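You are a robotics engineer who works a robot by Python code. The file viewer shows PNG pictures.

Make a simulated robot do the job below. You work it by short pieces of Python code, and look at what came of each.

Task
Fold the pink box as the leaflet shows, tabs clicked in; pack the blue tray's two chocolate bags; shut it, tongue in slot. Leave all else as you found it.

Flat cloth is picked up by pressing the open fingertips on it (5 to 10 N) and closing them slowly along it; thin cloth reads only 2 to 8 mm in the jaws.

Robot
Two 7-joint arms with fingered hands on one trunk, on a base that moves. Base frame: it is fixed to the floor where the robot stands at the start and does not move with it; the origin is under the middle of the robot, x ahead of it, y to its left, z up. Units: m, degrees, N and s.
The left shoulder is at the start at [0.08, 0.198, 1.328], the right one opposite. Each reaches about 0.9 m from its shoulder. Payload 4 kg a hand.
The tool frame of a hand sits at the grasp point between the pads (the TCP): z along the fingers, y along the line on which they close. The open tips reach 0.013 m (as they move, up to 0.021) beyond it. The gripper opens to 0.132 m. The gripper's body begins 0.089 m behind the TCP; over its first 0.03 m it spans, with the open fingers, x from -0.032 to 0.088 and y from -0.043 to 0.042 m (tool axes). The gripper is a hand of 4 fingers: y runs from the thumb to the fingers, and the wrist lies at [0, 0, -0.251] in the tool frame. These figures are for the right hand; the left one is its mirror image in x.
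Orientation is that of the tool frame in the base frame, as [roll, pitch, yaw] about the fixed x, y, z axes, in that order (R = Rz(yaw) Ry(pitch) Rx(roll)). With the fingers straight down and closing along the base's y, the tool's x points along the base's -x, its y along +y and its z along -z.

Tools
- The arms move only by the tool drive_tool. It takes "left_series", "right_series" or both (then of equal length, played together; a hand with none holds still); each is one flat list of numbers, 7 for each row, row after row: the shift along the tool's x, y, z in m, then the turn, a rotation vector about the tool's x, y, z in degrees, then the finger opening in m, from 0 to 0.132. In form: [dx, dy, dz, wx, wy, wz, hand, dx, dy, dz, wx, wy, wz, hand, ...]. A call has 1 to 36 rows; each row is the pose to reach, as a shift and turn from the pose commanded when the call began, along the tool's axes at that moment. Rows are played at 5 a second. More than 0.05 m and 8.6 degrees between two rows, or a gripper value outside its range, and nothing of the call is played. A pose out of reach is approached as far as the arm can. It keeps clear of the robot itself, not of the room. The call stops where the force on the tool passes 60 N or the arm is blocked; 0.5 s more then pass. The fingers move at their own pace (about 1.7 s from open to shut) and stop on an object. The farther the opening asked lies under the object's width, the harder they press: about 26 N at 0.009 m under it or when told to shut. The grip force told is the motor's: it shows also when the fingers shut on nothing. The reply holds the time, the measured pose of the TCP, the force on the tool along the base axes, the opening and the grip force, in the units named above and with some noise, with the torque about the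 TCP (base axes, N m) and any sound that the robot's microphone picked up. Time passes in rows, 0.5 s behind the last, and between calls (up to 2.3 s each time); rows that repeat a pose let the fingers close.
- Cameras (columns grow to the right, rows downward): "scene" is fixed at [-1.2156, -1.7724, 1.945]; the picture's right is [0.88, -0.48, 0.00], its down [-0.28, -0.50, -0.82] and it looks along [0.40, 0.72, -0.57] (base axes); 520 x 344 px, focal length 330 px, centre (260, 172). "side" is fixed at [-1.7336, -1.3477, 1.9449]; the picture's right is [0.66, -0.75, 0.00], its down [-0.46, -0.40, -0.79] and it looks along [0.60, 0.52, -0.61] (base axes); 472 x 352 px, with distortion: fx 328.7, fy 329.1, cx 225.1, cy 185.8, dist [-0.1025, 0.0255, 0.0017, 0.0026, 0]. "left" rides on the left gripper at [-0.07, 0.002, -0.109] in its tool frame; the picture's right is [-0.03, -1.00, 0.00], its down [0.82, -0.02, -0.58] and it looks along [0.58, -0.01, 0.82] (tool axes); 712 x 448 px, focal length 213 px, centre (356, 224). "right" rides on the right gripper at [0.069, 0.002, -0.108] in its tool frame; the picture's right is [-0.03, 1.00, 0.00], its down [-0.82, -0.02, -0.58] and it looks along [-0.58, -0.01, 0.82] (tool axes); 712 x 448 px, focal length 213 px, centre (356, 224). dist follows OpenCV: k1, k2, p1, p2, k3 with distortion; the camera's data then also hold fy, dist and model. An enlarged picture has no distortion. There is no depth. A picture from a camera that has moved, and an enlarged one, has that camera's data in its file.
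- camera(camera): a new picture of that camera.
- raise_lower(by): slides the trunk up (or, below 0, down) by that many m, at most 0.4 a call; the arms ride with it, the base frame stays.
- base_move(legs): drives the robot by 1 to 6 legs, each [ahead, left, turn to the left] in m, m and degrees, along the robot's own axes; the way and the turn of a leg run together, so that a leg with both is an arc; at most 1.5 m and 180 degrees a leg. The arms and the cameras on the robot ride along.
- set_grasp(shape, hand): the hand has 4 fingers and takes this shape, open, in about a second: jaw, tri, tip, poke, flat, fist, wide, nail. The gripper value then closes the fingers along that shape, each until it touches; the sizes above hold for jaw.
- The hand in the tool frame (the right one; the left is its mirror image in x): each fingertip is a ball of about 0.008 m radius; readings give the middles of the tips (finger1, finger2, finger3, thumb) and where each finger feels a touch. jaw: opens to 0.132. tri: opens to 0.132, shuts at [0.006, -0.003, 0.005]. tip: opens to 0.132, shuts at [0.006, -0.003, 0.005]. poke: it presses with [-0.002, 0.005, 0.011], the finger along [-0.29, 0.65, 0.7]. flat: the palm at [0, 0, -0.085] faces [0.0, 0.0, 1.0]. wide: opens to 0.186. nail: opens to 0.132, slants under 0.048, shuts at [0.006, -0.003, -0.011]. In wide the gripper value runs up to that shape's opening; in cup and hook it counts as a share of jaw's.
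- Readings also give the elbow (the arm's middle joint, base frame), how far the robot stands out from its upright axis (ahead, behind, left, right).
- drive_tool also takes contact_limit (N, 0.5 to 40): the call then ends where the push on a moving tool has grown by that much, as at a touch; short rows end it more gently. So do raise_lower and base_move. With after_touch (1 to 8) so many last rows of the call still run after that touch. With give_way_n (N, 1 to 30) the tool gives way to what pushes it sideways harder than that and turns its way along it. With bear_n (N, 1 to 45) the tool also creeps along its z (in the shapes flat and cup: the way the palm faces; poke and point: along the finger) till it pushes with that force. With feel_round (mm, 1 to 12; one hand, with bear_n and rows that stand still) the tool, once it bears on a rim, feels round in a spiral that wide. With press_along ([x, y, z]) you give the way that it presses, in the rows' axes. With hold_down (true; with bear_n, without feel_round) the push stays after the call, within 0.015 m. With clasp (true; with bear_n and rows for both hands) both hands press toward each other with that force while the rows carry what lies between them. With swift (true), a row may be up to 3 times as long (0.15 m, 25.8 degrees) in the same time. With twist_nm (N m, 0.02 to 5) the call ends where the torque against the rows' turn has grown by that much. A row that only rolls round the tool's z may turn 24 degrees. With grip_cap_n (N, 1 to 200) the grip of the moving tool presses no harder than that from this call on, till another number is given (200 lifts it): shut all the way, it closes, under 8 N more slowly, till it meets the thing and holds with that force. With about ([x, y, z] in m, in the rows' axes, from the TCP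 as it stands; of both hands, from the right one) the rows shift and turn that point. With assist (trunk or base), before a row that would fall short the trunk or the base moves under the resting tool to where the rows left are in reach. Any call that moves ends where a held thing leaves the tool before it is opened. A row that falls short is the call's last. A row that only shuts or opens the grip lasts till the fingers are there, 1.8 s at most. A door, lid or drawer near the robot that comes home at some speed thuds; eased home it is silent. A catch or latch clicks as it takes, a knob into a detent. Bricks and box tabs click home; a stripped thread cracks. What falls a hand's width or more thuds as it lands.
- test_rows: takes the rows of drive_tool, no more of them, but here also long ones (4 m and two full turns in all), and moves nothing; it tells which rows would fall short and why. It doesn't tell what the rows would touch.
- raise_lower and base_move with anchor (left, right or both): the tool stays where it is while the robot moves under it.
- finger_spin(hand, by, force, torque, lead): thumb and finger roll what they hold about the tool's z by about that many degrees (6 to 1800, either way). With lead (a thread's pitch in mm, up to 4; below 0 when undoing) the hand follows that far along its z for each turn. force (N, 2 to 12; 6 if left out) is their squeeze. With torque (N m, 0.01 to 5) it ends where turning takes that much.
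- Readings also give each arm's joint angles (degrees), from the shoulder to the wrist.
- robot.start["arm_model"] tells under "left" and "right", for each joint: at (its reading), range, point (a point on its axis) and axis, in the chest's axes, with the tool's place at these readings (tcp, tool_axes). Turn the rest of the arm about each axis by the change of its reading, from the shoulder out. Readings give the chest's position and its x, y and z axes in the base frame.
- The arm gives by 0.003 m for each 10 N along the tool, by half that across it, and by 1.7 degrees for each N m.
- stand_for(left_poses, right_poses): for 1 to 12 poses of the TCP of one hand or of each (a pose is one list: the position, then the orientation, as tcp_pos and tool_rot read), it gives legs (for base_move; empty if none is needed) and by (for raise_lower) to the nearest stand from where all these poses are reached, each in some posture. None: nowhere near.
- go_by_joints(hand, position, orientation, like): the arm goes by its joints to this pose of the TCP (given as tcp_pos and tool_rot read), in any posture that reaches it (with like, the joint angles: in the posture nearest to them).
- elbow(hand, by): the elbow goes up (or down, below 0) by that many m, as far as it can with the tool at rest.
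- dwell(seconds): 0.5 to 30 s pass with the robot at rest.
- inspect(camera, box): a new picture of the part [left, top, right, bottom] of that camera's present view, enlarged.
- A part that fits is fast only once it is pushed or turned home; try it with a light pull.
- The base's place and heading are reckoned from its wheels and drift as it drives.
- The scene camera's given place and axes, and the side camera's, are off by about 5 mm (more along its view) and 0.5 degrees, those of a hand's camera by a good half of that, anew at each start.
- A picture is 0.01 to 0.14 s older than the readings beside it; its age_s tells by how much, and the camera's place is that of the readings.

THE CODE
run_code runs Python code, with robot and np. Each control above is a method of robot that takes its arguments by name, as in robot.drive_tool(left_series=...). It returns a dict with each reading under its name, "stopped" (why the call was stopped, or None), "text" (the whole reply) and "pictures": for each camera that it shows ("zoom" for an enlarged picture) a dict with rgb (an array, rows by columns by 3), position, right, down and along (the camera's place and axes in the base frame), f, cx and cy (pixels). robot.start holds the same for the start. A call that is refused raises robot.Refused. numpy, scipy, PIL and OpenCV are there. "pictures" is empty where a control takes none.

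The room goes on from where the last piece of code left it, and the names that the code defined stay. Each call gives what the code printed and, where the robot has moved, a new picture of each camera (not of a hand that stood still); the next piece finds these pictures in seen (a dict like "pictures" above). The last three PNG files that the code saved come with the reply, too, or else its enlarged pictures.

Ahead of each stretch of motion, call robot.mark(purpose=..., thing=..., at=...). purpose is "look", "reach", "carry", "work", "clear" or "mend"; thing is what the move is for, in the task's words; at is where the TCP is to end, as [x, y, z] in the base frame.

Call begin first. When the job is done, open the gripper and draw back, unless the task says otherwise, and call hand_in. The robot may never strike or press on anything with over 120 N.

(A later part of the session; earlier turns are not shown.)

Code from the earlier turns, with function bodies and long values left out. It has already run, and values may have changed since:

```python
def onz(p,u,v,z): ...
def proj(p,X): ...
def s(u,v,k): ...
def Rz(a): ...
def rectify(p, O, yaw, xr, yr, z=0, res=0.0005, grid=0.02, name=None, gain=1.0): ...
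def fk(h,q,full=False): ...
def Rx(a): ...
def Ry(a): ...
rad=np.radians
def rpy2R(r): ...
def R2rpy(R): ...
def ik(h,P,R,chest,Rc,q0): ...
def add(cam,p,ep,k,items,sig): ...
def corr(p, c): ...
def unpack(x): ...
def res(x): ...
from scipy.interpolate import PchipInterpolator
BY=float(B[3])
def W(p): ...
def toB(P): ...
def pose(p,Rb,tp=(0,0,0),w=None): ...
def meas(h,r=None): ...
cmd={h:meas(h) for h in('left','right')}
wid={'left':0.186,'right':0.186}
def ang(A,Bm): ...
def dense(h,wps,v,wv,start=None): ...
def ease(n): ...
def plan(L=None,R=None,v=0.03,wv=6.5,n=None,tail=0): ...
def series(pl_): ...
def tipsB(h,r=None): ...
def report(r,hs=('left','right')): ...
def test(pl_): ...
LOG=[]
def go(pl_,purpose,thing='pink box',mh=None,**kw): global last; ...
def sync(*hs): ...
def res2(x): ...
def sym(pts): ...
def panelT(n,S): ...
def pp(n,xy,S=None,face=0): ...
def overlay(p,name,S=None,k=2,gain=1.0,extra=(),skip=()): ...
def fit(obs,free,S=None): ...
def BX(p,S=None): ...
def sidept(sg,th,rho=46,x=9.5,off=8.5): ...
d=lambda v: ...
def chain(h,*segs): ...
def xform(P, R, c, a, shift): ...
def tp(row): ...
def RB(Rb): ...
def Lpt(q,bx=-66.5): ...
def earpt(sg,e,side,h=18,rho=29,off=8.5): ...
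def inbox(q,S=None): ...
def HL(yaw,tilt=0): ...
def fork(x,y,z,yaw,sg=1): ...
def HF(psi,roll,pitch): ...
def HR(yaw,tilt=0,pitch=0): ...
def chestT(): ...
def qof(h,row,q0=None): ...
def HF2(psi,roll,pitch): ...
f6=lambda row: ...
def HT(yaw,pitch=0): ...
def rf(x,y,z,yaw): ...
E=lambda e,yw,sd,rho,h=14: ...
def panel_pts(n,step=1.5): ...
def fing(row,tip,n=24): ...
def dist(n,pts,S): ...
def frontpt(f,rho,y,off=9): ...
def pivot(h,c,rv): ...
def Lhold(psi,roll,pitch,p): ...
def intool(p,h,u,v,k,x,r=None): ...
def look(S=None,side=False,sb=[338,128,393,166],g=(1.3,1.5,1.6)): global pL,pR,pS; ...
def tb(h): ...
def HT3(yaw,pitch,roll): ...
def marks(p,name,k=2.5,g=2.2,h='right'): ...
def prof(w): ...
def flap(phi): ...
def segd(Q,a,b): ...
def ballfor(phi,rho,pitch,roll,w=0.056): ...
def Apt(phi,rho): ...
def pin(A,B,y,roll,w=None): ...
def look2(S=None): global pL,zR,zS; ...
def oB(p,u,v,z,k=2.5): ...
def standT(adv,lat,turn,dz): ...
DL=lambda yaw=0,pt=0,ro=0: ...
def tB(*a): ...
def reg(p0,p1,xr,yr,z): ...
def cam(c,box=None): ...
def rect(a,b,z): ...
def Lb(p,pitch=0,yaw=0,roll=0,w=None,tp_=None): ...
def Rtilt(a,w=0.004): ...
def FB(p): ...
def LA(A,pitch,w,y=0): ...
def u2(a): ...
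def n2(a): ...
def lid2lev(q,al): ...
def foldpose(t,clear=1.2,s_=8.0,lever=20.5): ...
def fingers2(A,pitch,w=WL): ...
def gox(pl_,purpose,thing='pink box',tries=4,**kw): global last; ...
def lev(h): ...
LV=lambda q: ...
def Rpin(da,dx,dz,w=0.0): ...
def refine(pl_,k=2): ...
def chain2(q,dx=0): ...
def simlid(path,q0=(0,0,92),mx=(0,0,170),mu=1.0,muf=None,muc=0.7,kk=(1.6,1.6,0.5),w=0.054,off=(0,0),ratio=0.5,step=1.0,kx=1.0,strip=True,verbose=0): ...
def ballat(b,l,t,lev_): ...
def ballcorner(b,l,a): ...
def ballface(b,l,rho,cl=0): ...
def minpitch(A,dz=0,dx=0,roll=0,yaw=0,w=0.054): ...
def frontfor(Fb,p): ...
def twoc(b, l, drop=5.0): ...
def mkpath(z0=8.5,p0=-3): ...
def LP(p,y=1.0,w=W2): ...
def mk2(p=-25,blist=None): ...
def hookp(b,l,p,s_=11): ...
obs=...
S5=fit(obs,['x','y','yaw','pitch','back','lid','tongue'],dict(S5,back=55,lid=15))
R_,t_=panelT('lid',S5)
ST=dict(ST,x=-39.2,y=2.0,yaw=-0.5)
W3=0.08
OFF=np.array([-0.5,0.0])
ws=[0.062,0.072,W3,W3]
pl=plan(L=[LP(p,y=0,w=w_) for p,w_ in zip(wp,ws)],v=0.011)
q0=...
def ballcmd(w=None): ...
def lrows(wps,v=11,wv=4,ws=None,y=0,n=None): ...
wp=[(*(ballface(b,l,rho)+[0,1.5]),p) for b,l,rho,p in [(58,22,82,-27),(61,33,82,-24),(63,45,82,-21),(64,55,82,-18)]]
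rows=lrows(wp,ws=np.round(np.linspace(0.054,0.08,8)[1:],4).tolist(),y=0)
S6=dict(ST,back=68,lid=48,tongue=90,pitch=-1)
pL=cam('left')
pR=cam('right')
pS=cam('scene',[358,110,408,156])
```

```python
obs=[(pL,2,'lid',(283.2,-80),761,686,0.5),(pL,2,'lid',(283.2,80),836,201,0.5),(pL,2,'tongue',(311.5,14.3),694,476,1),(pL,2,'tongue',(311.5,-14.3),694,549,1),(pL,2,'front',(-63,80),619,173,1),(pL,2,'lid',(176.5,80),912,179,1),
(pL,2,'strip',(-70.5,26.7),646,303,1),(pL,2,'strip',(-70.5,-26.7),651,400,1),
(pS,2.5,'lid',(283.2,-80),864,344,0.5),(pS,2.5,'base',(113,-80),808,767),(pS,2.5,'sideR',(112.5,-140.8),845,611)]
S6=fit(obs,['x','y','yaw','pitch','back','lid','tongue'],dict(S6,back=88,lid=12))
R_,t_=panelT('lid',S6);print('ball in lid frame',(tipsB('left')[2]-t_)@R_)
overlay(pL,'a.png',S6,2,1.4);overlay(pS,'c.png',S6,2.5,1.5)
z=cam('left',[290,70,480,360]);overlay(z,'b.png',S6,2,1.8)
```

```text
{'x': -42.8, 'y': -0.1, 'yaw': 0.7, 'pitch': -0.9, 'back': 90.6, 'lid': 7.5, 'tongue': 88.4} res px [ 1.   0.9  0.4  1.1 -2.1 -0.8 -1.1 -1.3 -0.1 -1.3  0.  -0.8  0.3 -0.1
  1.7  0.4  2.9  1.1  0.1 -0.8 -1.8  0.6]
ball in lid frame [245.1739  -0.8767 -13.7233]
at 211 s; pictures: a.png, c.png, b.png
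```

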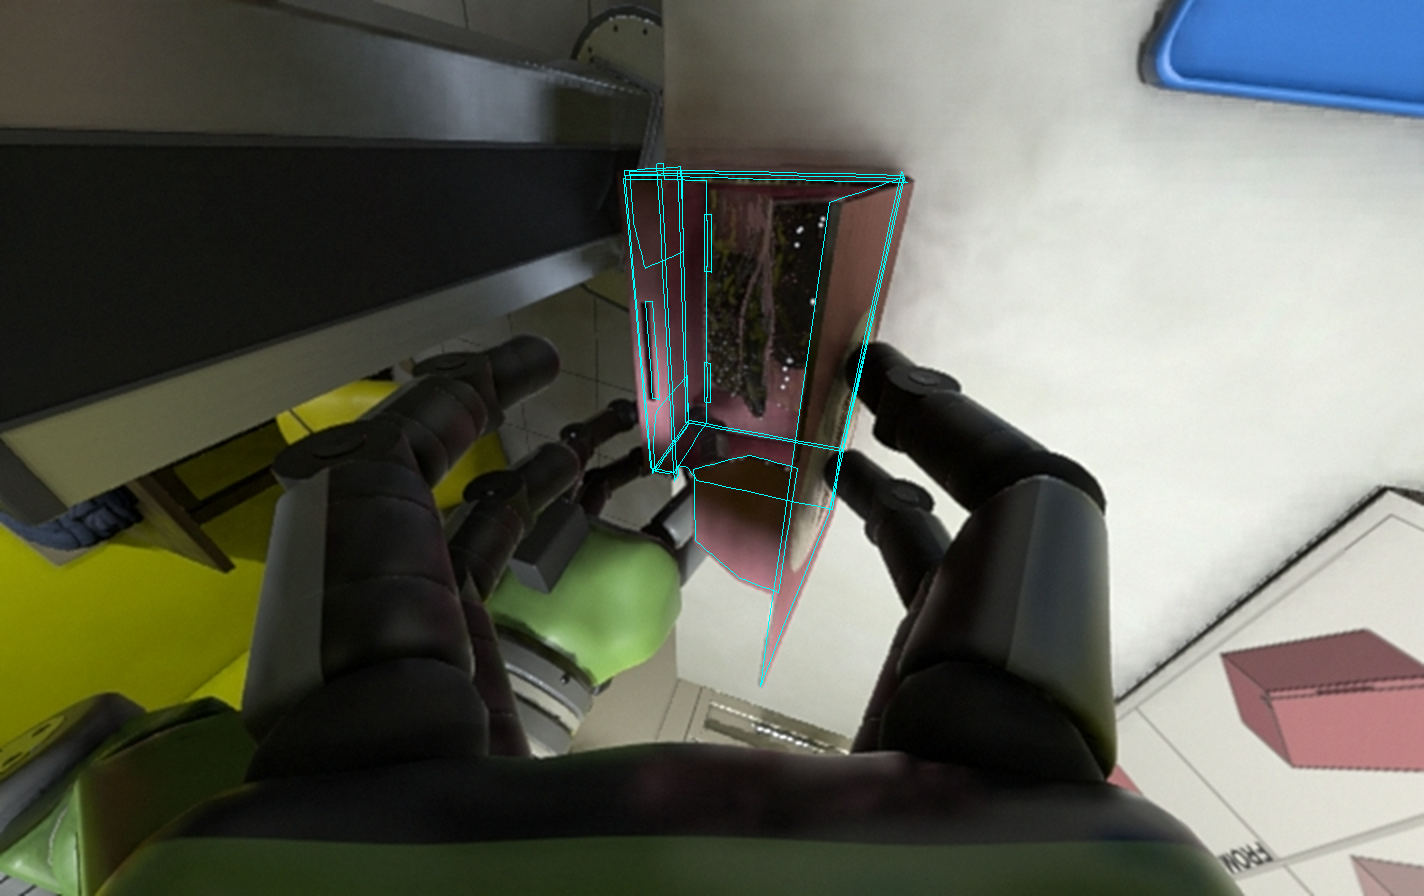

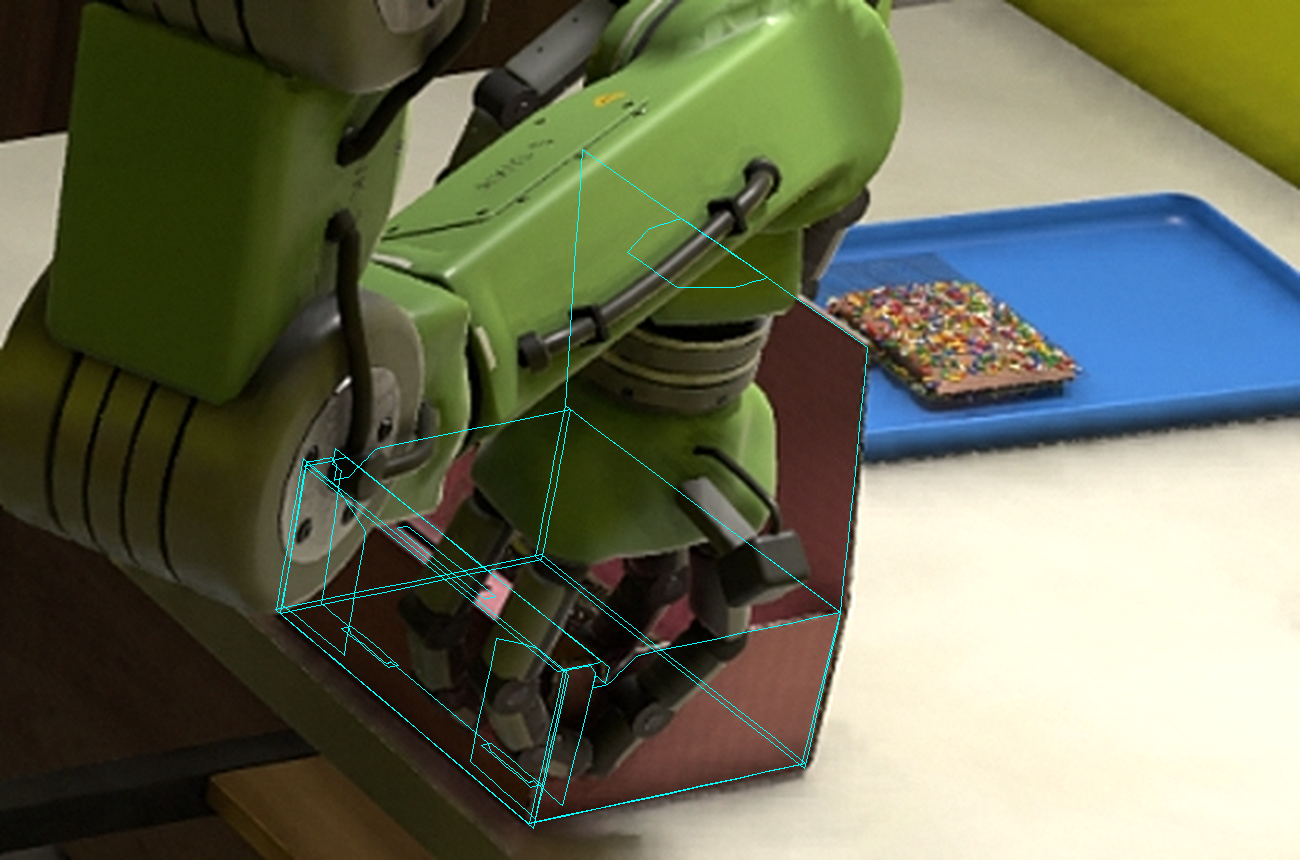

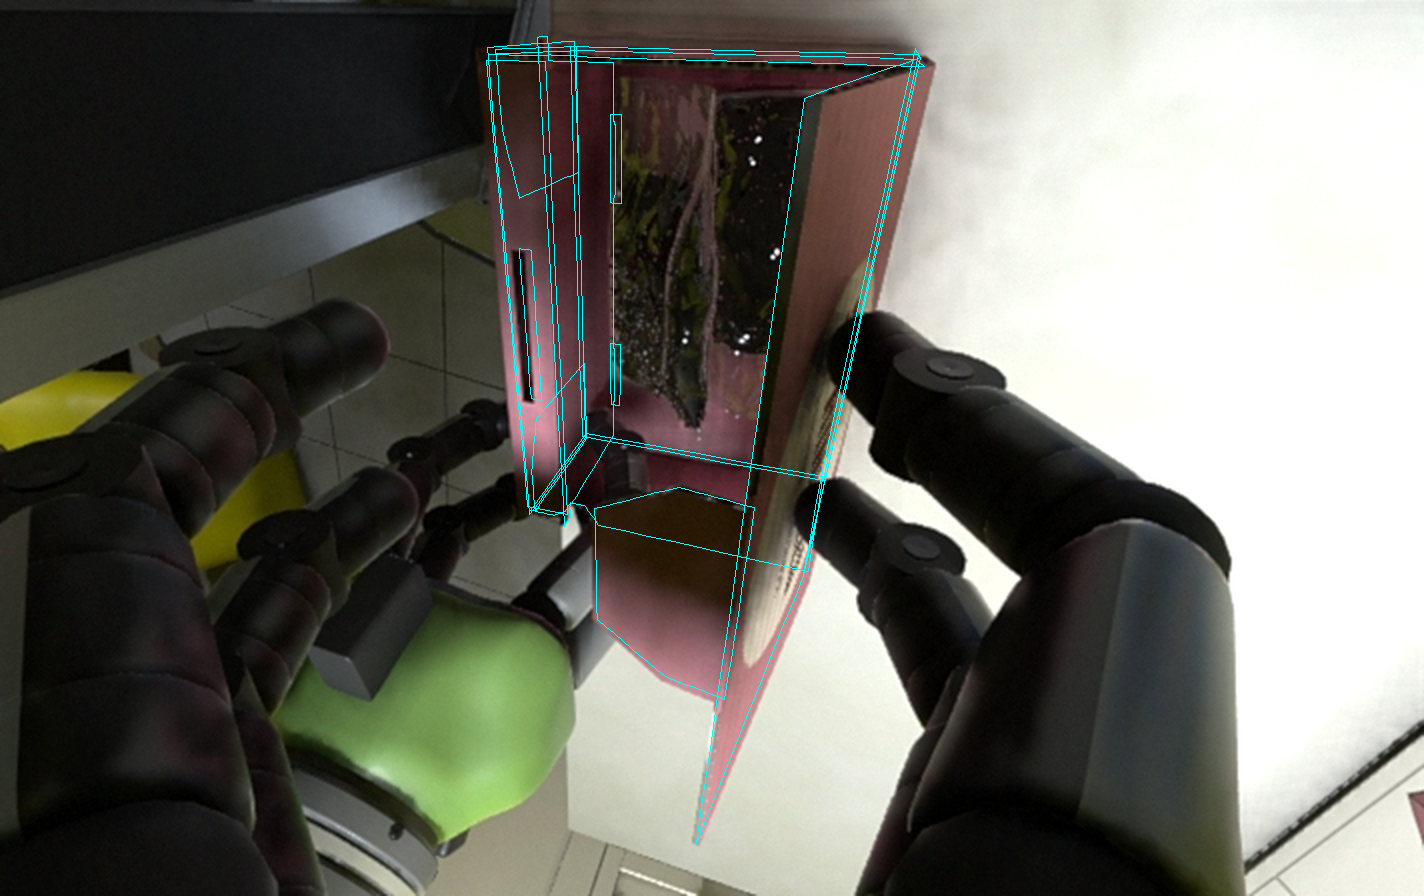

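```python
r=robot.dwell(seconds=1.0);last=r;LOG.append(r)
Rb=Rz(BY+rad(ST['yaw']))
for h in('left','right'): print(h,'mean force box',np.round(Rb.T@np.array(r.get(h+'_mean force',r[h+'_force'])),2),np.round(Rb.T@np.array(r[h+'_wrist_torque']),3),r.get(h+'_touch'))
for x in LOG[-8:]: print(x['clock'],[x['text'].split('\n')[i] for i,l in enumerate(x['text'].split('\n')) if 'sound' in l or 'click' in l], np.round(Rb.T@np.array(x['left_force']),1))
pL=cam('left');overlay(pL,'a.png',S6,2,1.4)
z=cam('scene',[378,122,398,152]);overlay(z,'c.png',S6,2.5,1.5)
z=cam('side',[305,100,365,150]);overlay(z,'b.png',S6,2.5,1.5)
```

```text
left mean force box [0.84 0.28 0.29] [ 0.011 -0.049  0.04 ] [None, None, [0.0196, -0.0406, 0.009], None]
right mean force box [-1.08 -0.23 -0.43] [ 0.002 -0.01   0.03 ] [None, [-0.0192, 0.0101, 0.0037], [-0.0185, -0.0091, 0.0048], None]
200.1 [] [-0.5 -0.3  0. ]
201.7 [] [ 0.7 -1.   0.1]
203.6 [] [ 0.8 -0.3 -0.6]
204.7 [] [ 1.5 -0.3 -0.7]
206.8 [] [ 0.8 -0.4  0.4]
208.3 [] [ 0.   0.  -0.2]
210.5 [] [1.  0.3 1.5]
212.0 [] [0.9 0.3 0.8]
at 215 s; pictures: scene, side, a.png, c.png, b.png
```

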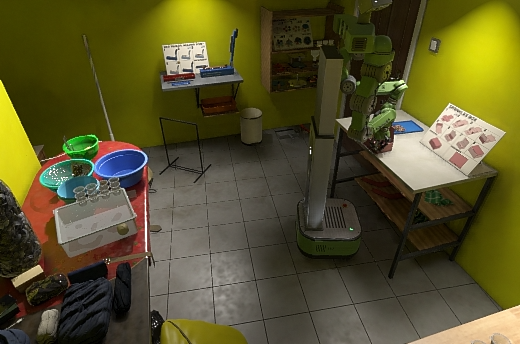

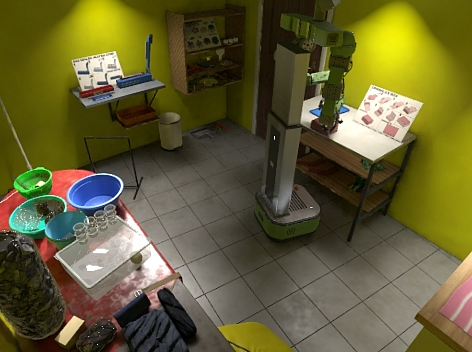

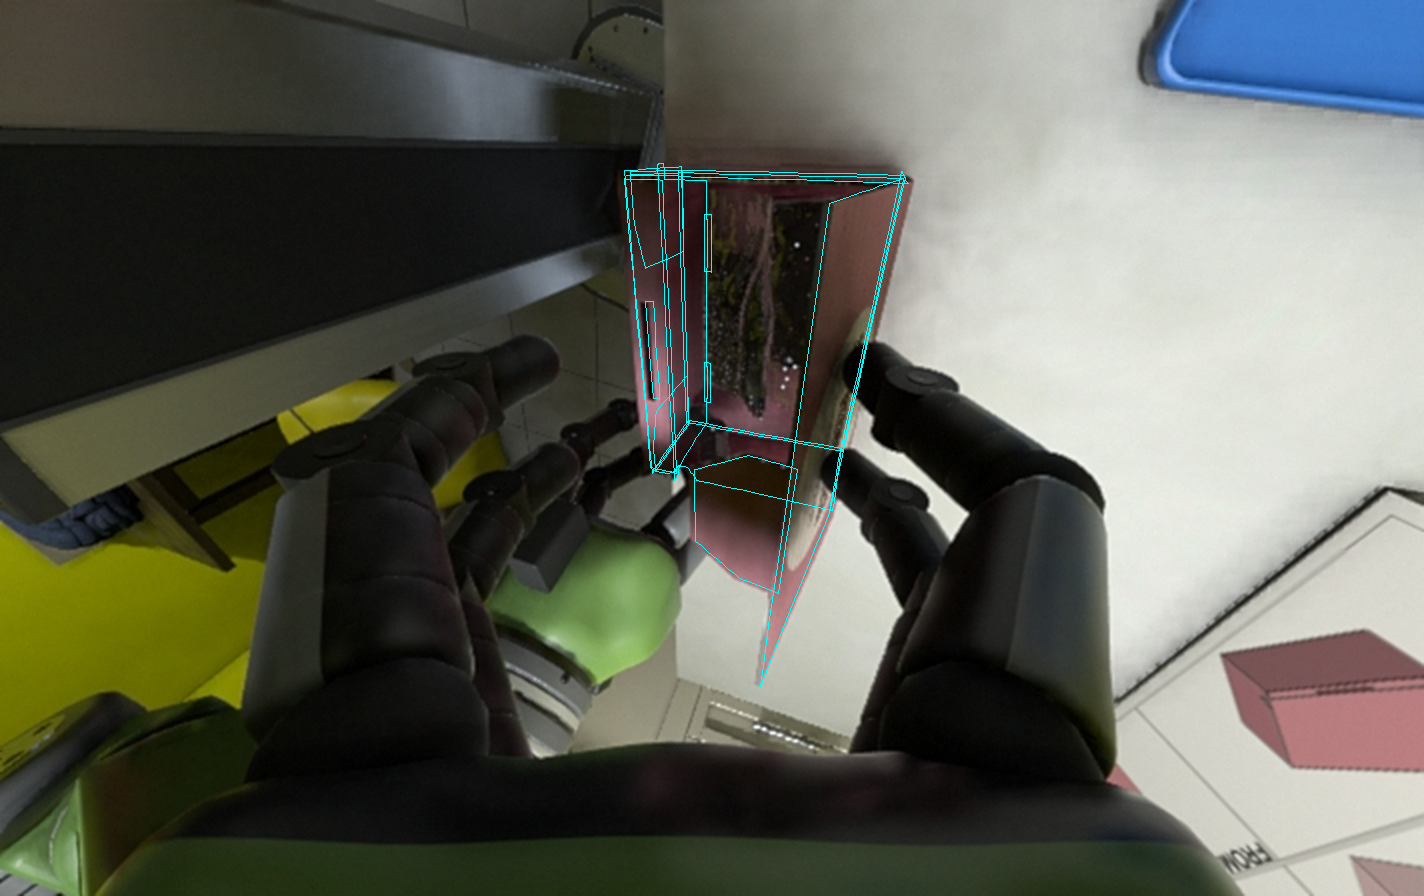

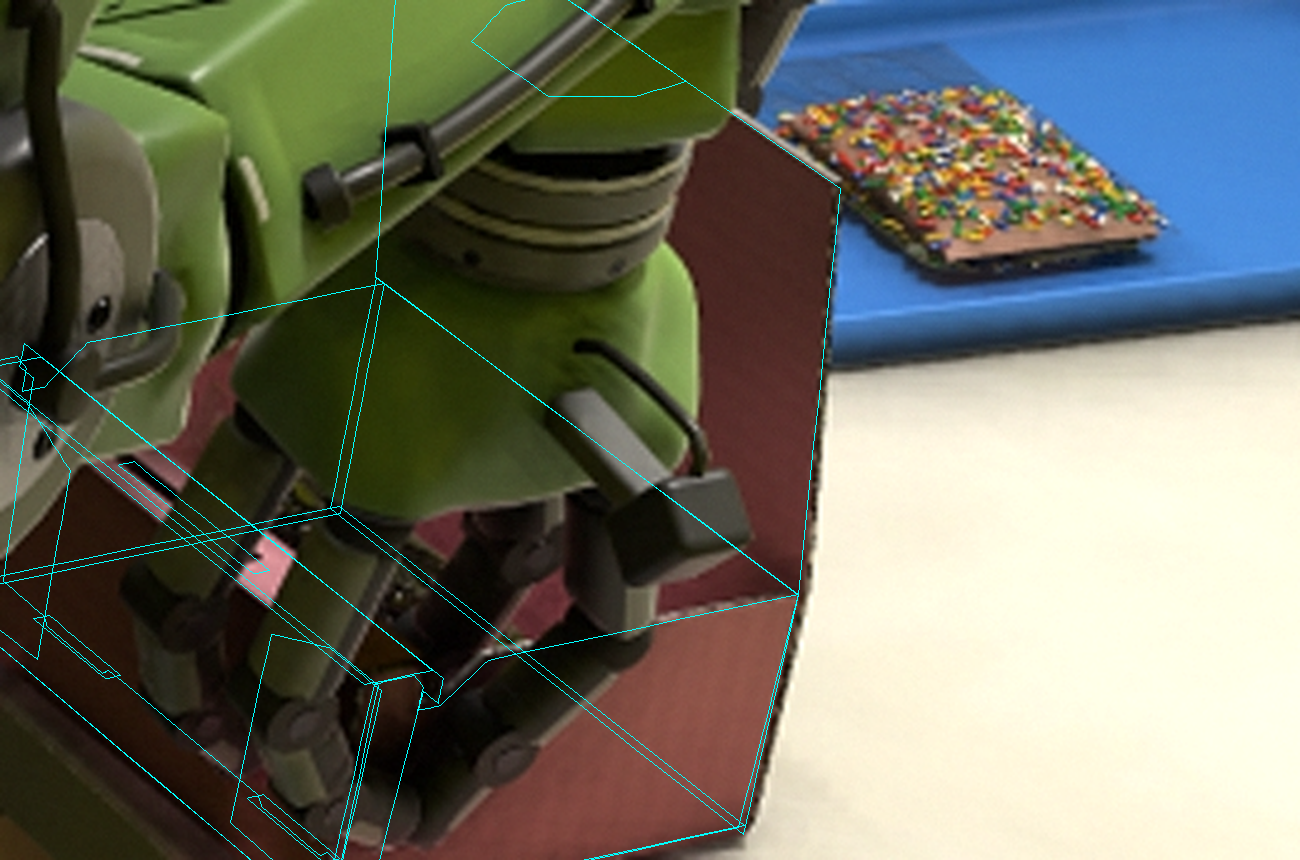

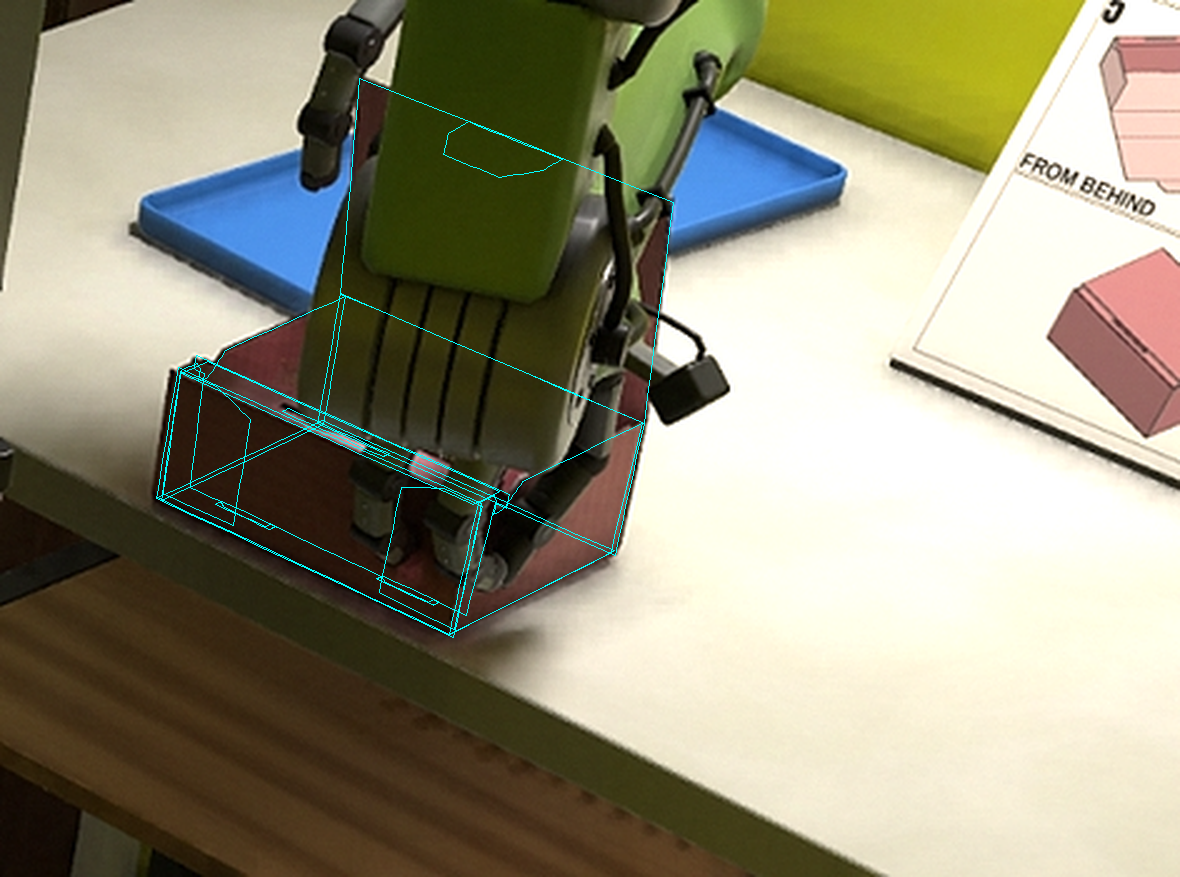

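```python
ST=dict(ST,x=-42.0,y=0.2,yaw=0.5,back=90,lid=9,tongue=89)
sync('left');OFF=np.array([0.,0.]);A0=ballcmd();print(A0,lev('left')[2])
HG=np.array([113.,62.3]);v0=A0[:2]-HG;r0=np.hypot(*v0);a0=np.degrees(np.arctan2(v0[1],v0[0]));print(r0,a0)
def arc(dl,dr,p): return (*(HG+(r0-dr)*u2(a0+dl)),p)
rows=lrows([arc(6,1.2,-16),arc(12,2.4,-14),arc(17,3.4,-12)],v=6,y=-1)
print(len(rows))
r=gox({'left':rows},'work',thing='lid of the pink box');lev('left')
print(np.round(Rb.T@np.array(r['left_force']),1))
S7=dict(ST,lid=27)
pL=cam('left');pR=cam('right');pS=cam('scene',[358,110,408,156]);overlay(pL,'a.png',S7,2,1.4);overlay(pR,'b.png',S7,2,1.6);overlay(pS,'c.png',S7,2.5,1.5)
```

```text
left tips level [[20.6, 36.7, 162.9], [19.5, 1.3, 163.1], [110.4, -0.9, 133.0], [111.9, 36.6, 132.9]]
[111.1644 133.3992 -17.8026  -0.1765] [110.4  -0.9 133. ]
71.12287745587493 91.47892459030263
4
stopped: None clock 216.5
   left_force: [0.5, -0.7, 1.0]
   left_wrist_torque: [0.0, -0.05, 0.04]
   left_width: 0.0805
   left_finger_force: 0.1
   left_touch: [-, -, [0.018, -0.0418, 0.0099], [-0.0183, -0.0414, 0.0093]]
   left_joint angles: [-16.9, -59.0, 71.7, 87.3, 133.1, 140.9, -15.4]
   right_force: [-1.3, -0.3, -0.9]
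   right_wrist_torque: [-0.01, 0.02, 0.08]
   right_width: 0.0118
   right_finger_force: 23.5
   right_touch: [-, [-0.018, 0.01, 0.0049], [-0.0179, -0.0091, 0.0039], -]
   right_joint angles: [-45.4, -25.9, 19.0, 102.7, 150.2, 110.7, -8.7]
   left joints allow a turn about the tool's z of: [160.0, -200.0]
left tcpB [  2.9  19.1 141.8] err [-0.6  1.5  0.2] 0.23 tipsB [[-45.2, 35.9, 146.9], [-45.3, 0.4, 147.0], [49.1, 1.1, 127.8], [48.6, 38.4, 126.2]]
right tcpB [-33.6 -70.4  36.4] err [-0.9  0.3  0.5] 0.44 tipsB [[-35.6, -88.7, 34.1], [-48.0, -51.7, 33.2], [-19.6, -51.7, 33.7], [-26.6, -88.5, 32.3]]
left tips level [[-2.9, 35.8, 146.9], [-3.3, 0.3, 147.0], [91.1, 0.1, 127.8], [91.0, 37.4, 126.2]]
[ 0.6 -0.6  1. ]
at 217 s; pictures: scene, left, side, a.png, b.png, c.png
```

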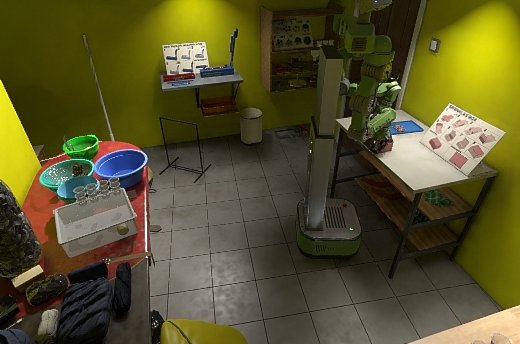

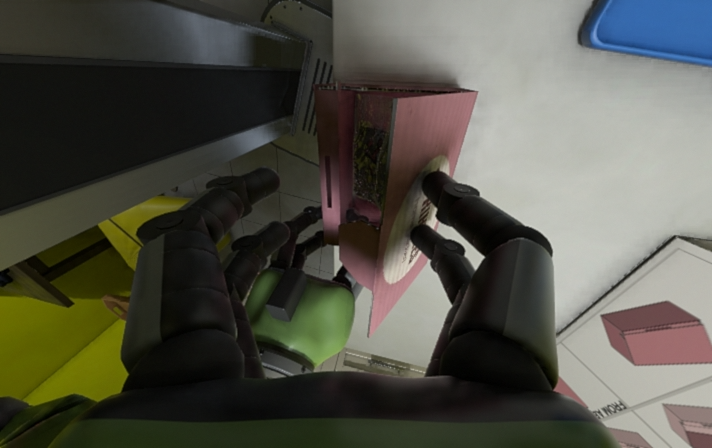

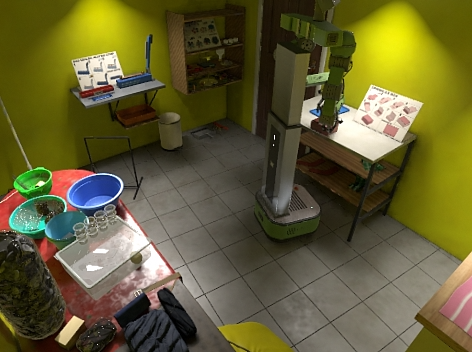

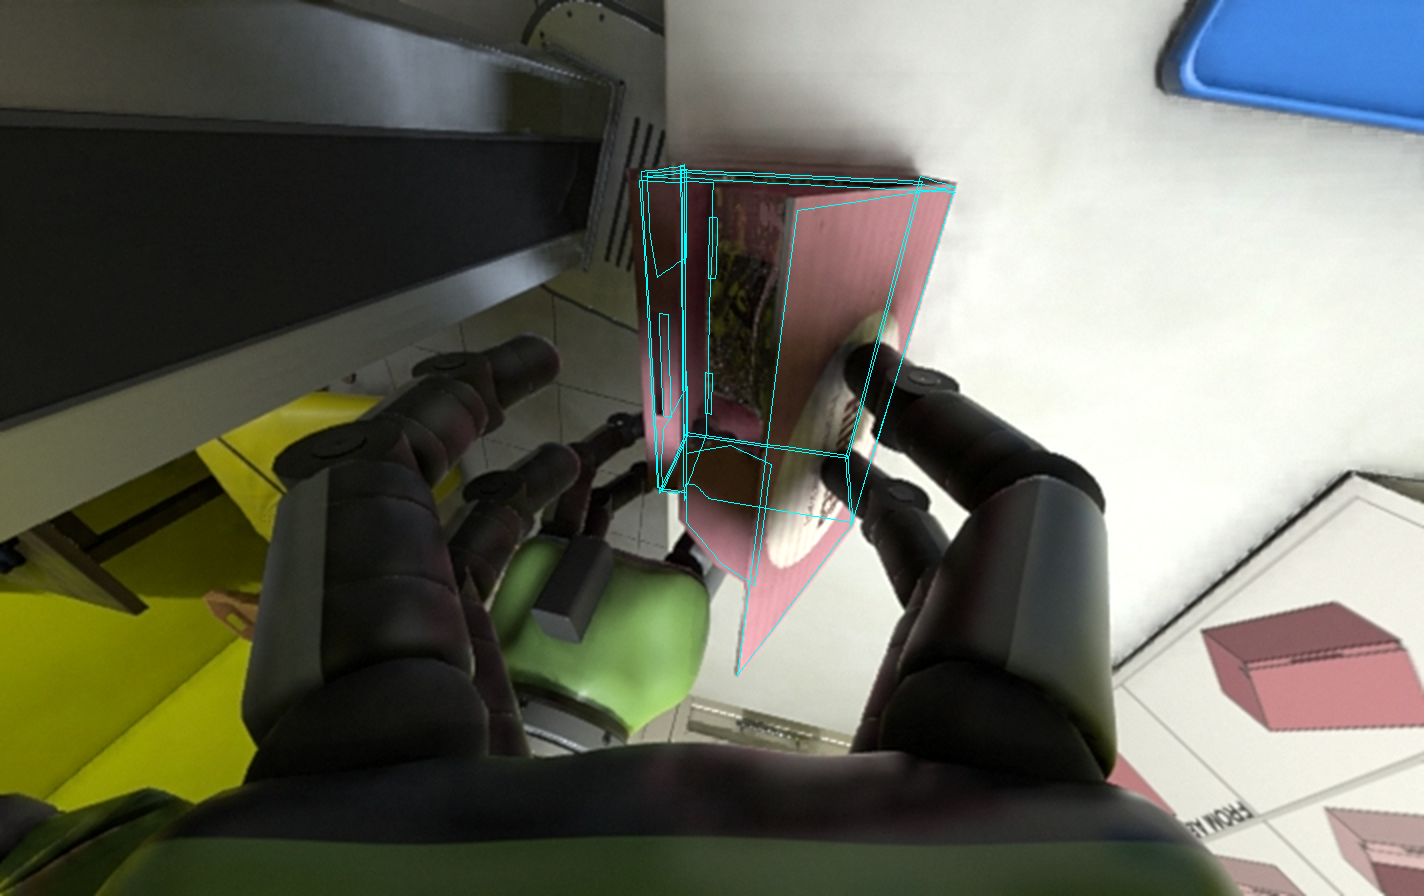

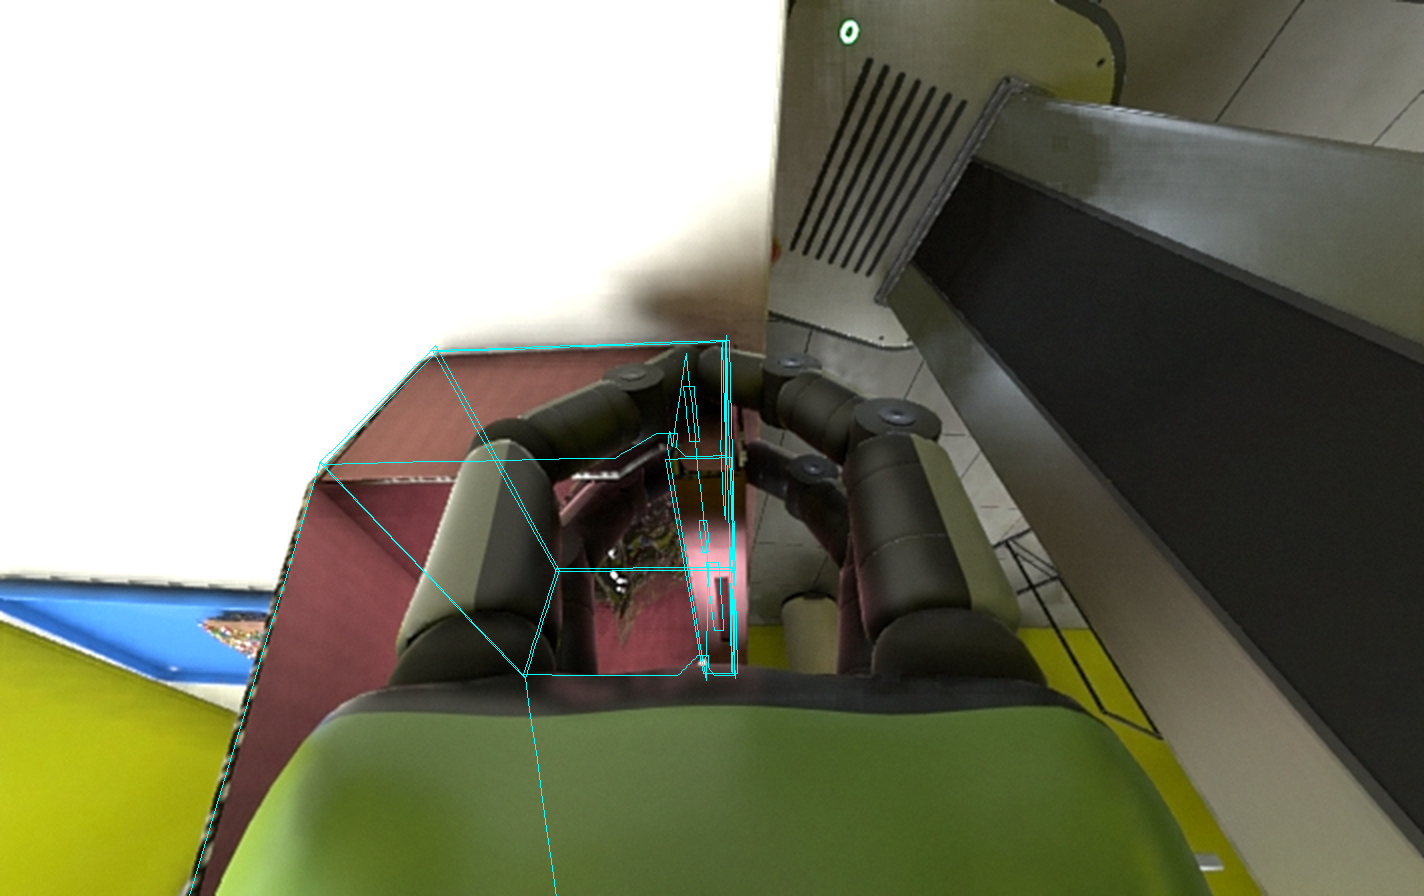

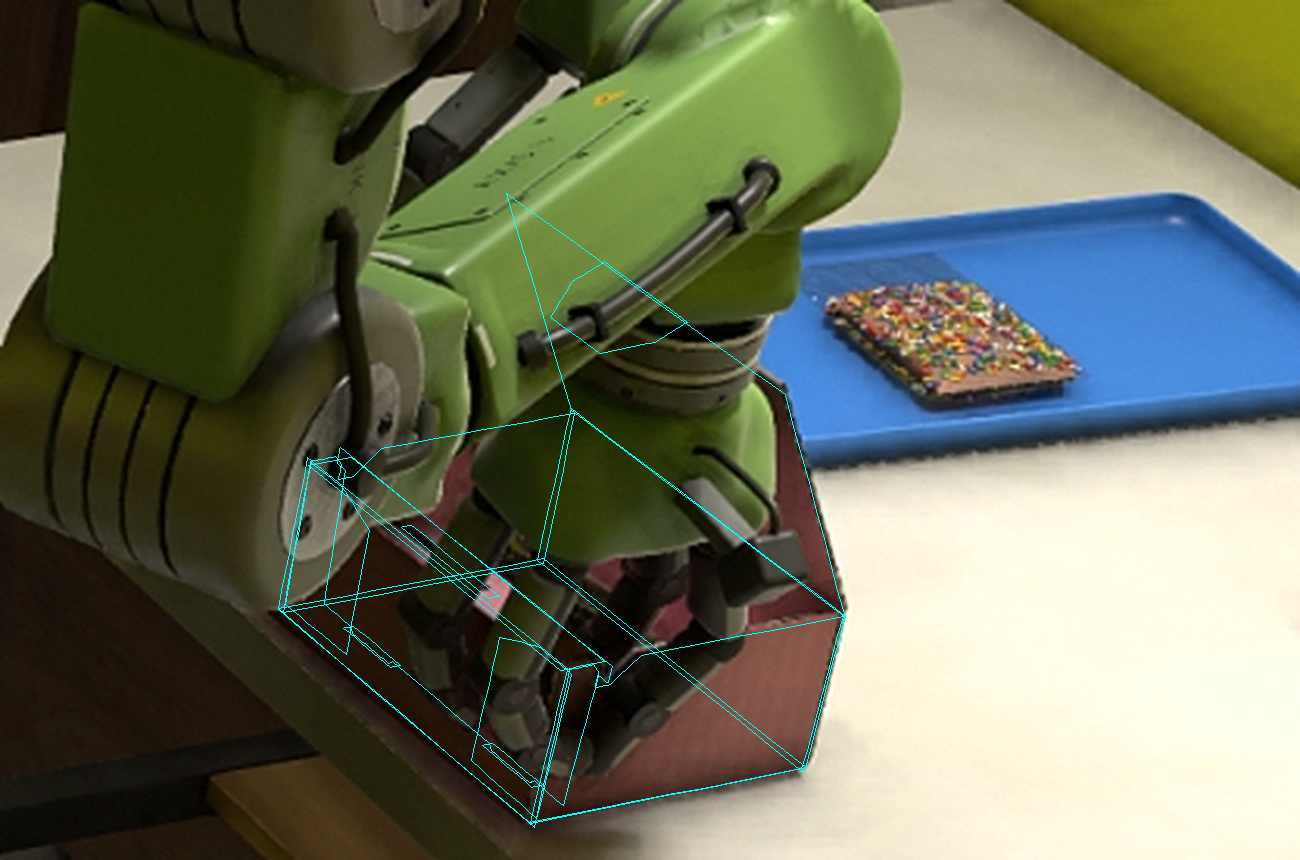

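```python
sync('right');P,R=cmd['right'];T0=LV(toB(P));print(T0,np.round(Rb.T@R,2))
def RV(p,roll,w,pitch=0):
    Q=Rb@Rx(rad(roll))@Ry(rad(-pitch))@Rb.T
    return (W(FB(p)),Q@R,w)
rows=[RV(T0+[1.5,-1,0],0,0.03),RV(T0+[1.5,-3,2],0,0.03)]
pl={'right':rows}
cmd_save=cmd['right'];w_save=wid['right'];cmd['right']=rows[-1][:2];wid['right']=0.03
rest=plan(R=[RV(T0+[1,-6,22],0,0.03),RV(T0+[0,-14,44],1,0.03),RV((5,-112,82),7,0.03),RV((4,-132,70),14,0.03)],v=0.018)
cmd['right']=cmd_save;wid['right']=w_save
pl['right']+=rest['right'];print(len(pl['right']))
q0=None
for row in pl['right']:
    q0,e=qof('right',row,q0);print(np.round(LV(toB(row[0]))),np.round(q0),round(e,1))
print('cam',np.round(LV(toB(row[0]+row[1]@np.array([0.069,0.002,-0.108])))))
```

```text
[  7.7952 -70.6787  36.3922] [[-0.01 -1.    0.03]
 [-0.99  0.02  0.13]
 [-0.13 -0.03 -0.99]]
9
[  9. -72.  36.] [-44. -25.  19. 102. 150. 111. -10.] 0.0
[  9. -74.  38.] [-44. -26.  19. 103. 150. 112. -10.] 0.0
[  9. -74.  46.] [-44. -26.  20. 103. 149. 113. -11.] 0.0
[  9. -77.  60.] [-43. -27.  22. 105. 147. 117. -13.] 0.0
[  8. -82.  78.] [-42. -29.  24. 107. 146. 121. -17.] 0.0
[  7. -95.  81.] [-36. -31.  24. 109. 149. 120. -22.] 0.0
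[   5. -113.   82.] [-28. -32.  24. 110. 154. 120. -29.] 0.0
[   4. -126.   76.] [-20. -33.  23. 109. 159. 119. -36.] 0.0
[   4. -132.   70.] [-16. -32.  22. 107. 162. 119. -40.] 0.0
cam [  -4. -236.  145.]
at 217 s; pictures: none, as the robot has not moved
```

```python
rows=[RV(T0+[1.5,-1,0],0,0.03),RV(T0+[1.5,-3,2],0,0.03)]
cmd['right']=rows[-1][:2];wid['right']=0.03
rest=plan(R=[RV(T0+[1,-5,22],0,0.03),RV(T0+[0,-12,46],1,0.03),RV((7,-110,84),5,0.03),RV((9,-130,74),9,0.03)],v=0.017)
cmd['right']=cmd_save;wid['right']=w_save
r=gox({'right':rows+rest['right']},'clear',thing='pink box');lev('left');lev('right')
print(np.round(Rb.T@np.array(r['left_force']),1))
pL=cam('left');pR=cam('right');pS=cam('side',[305,100,365,150]);overlay(pL,'a.png',S7,2,1.4);overlay(pR,'b.png',S7,2,1.6);overlay(pS,'c.png',S7,2.5,1.5)
```

```text
stopped: None clock 219.8
   left_force: [0.1, 0.1, -0.4]
   left_wrist_torque: [-0.02, 0.01, 0.0]
   left_width: 0.0798
   left_finger_force: 0.0
   left_touch: [-, -, [0.0191, -0.0404, 0.0089], -]
   left_joint angles: [-17.0, -58.8, 71.7, 87.1, 133.1, 141.0, -15.3]
   right_force: [0.3, 0.1, 0.0]
   right_wrist_torque: [-0.02, 0.02, -0.01]
   right_width: 0.0297
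   right_finger_force: 0.0
   right_joint angles: [-22.2, -32.1, 23.4, 108.5, 156.2, 119.3, -34.2]
   right joints allow a turn about the tool's z of: [200.0, -140.0]
left tcpB [  2.9  17.3 141.8] err [-0.6 -0.3  0.2] 0.25 tipsB [[-45.1, 34.1, 147.0], [-45.2, -1.4, 147.1], [49.2, -0.7, 127.7], [48.7, 36.6, 126.1]]
right tcpB [ -29.6 -129.2   73.8] err [ 2.3  0.6 -0.2] 0.21 tipsB [[-53.0, -144.7, 63.2], [-52.2, -110.0, 74.2], [-4.9, -111.2, 75.2], [-6.4, -145.5, 65.2]]
left tips level [[-2.8, 33.9, 147.0], [-3.2, -1.6, 147.1], [91.2, -1.7, 127.7], [91.0, 35.6, 126.1]]
right tips level [[-12.3, -144.8, 63.2], [-11.2, -110.1, 74.2], [36.2, -111.7, 75.2], [34.3, -146.1, 65.2]]
[ 0.1  0.1 -0.4]
at 220 s; pictures: scene, right, side, a.png, b.png, c.png
```

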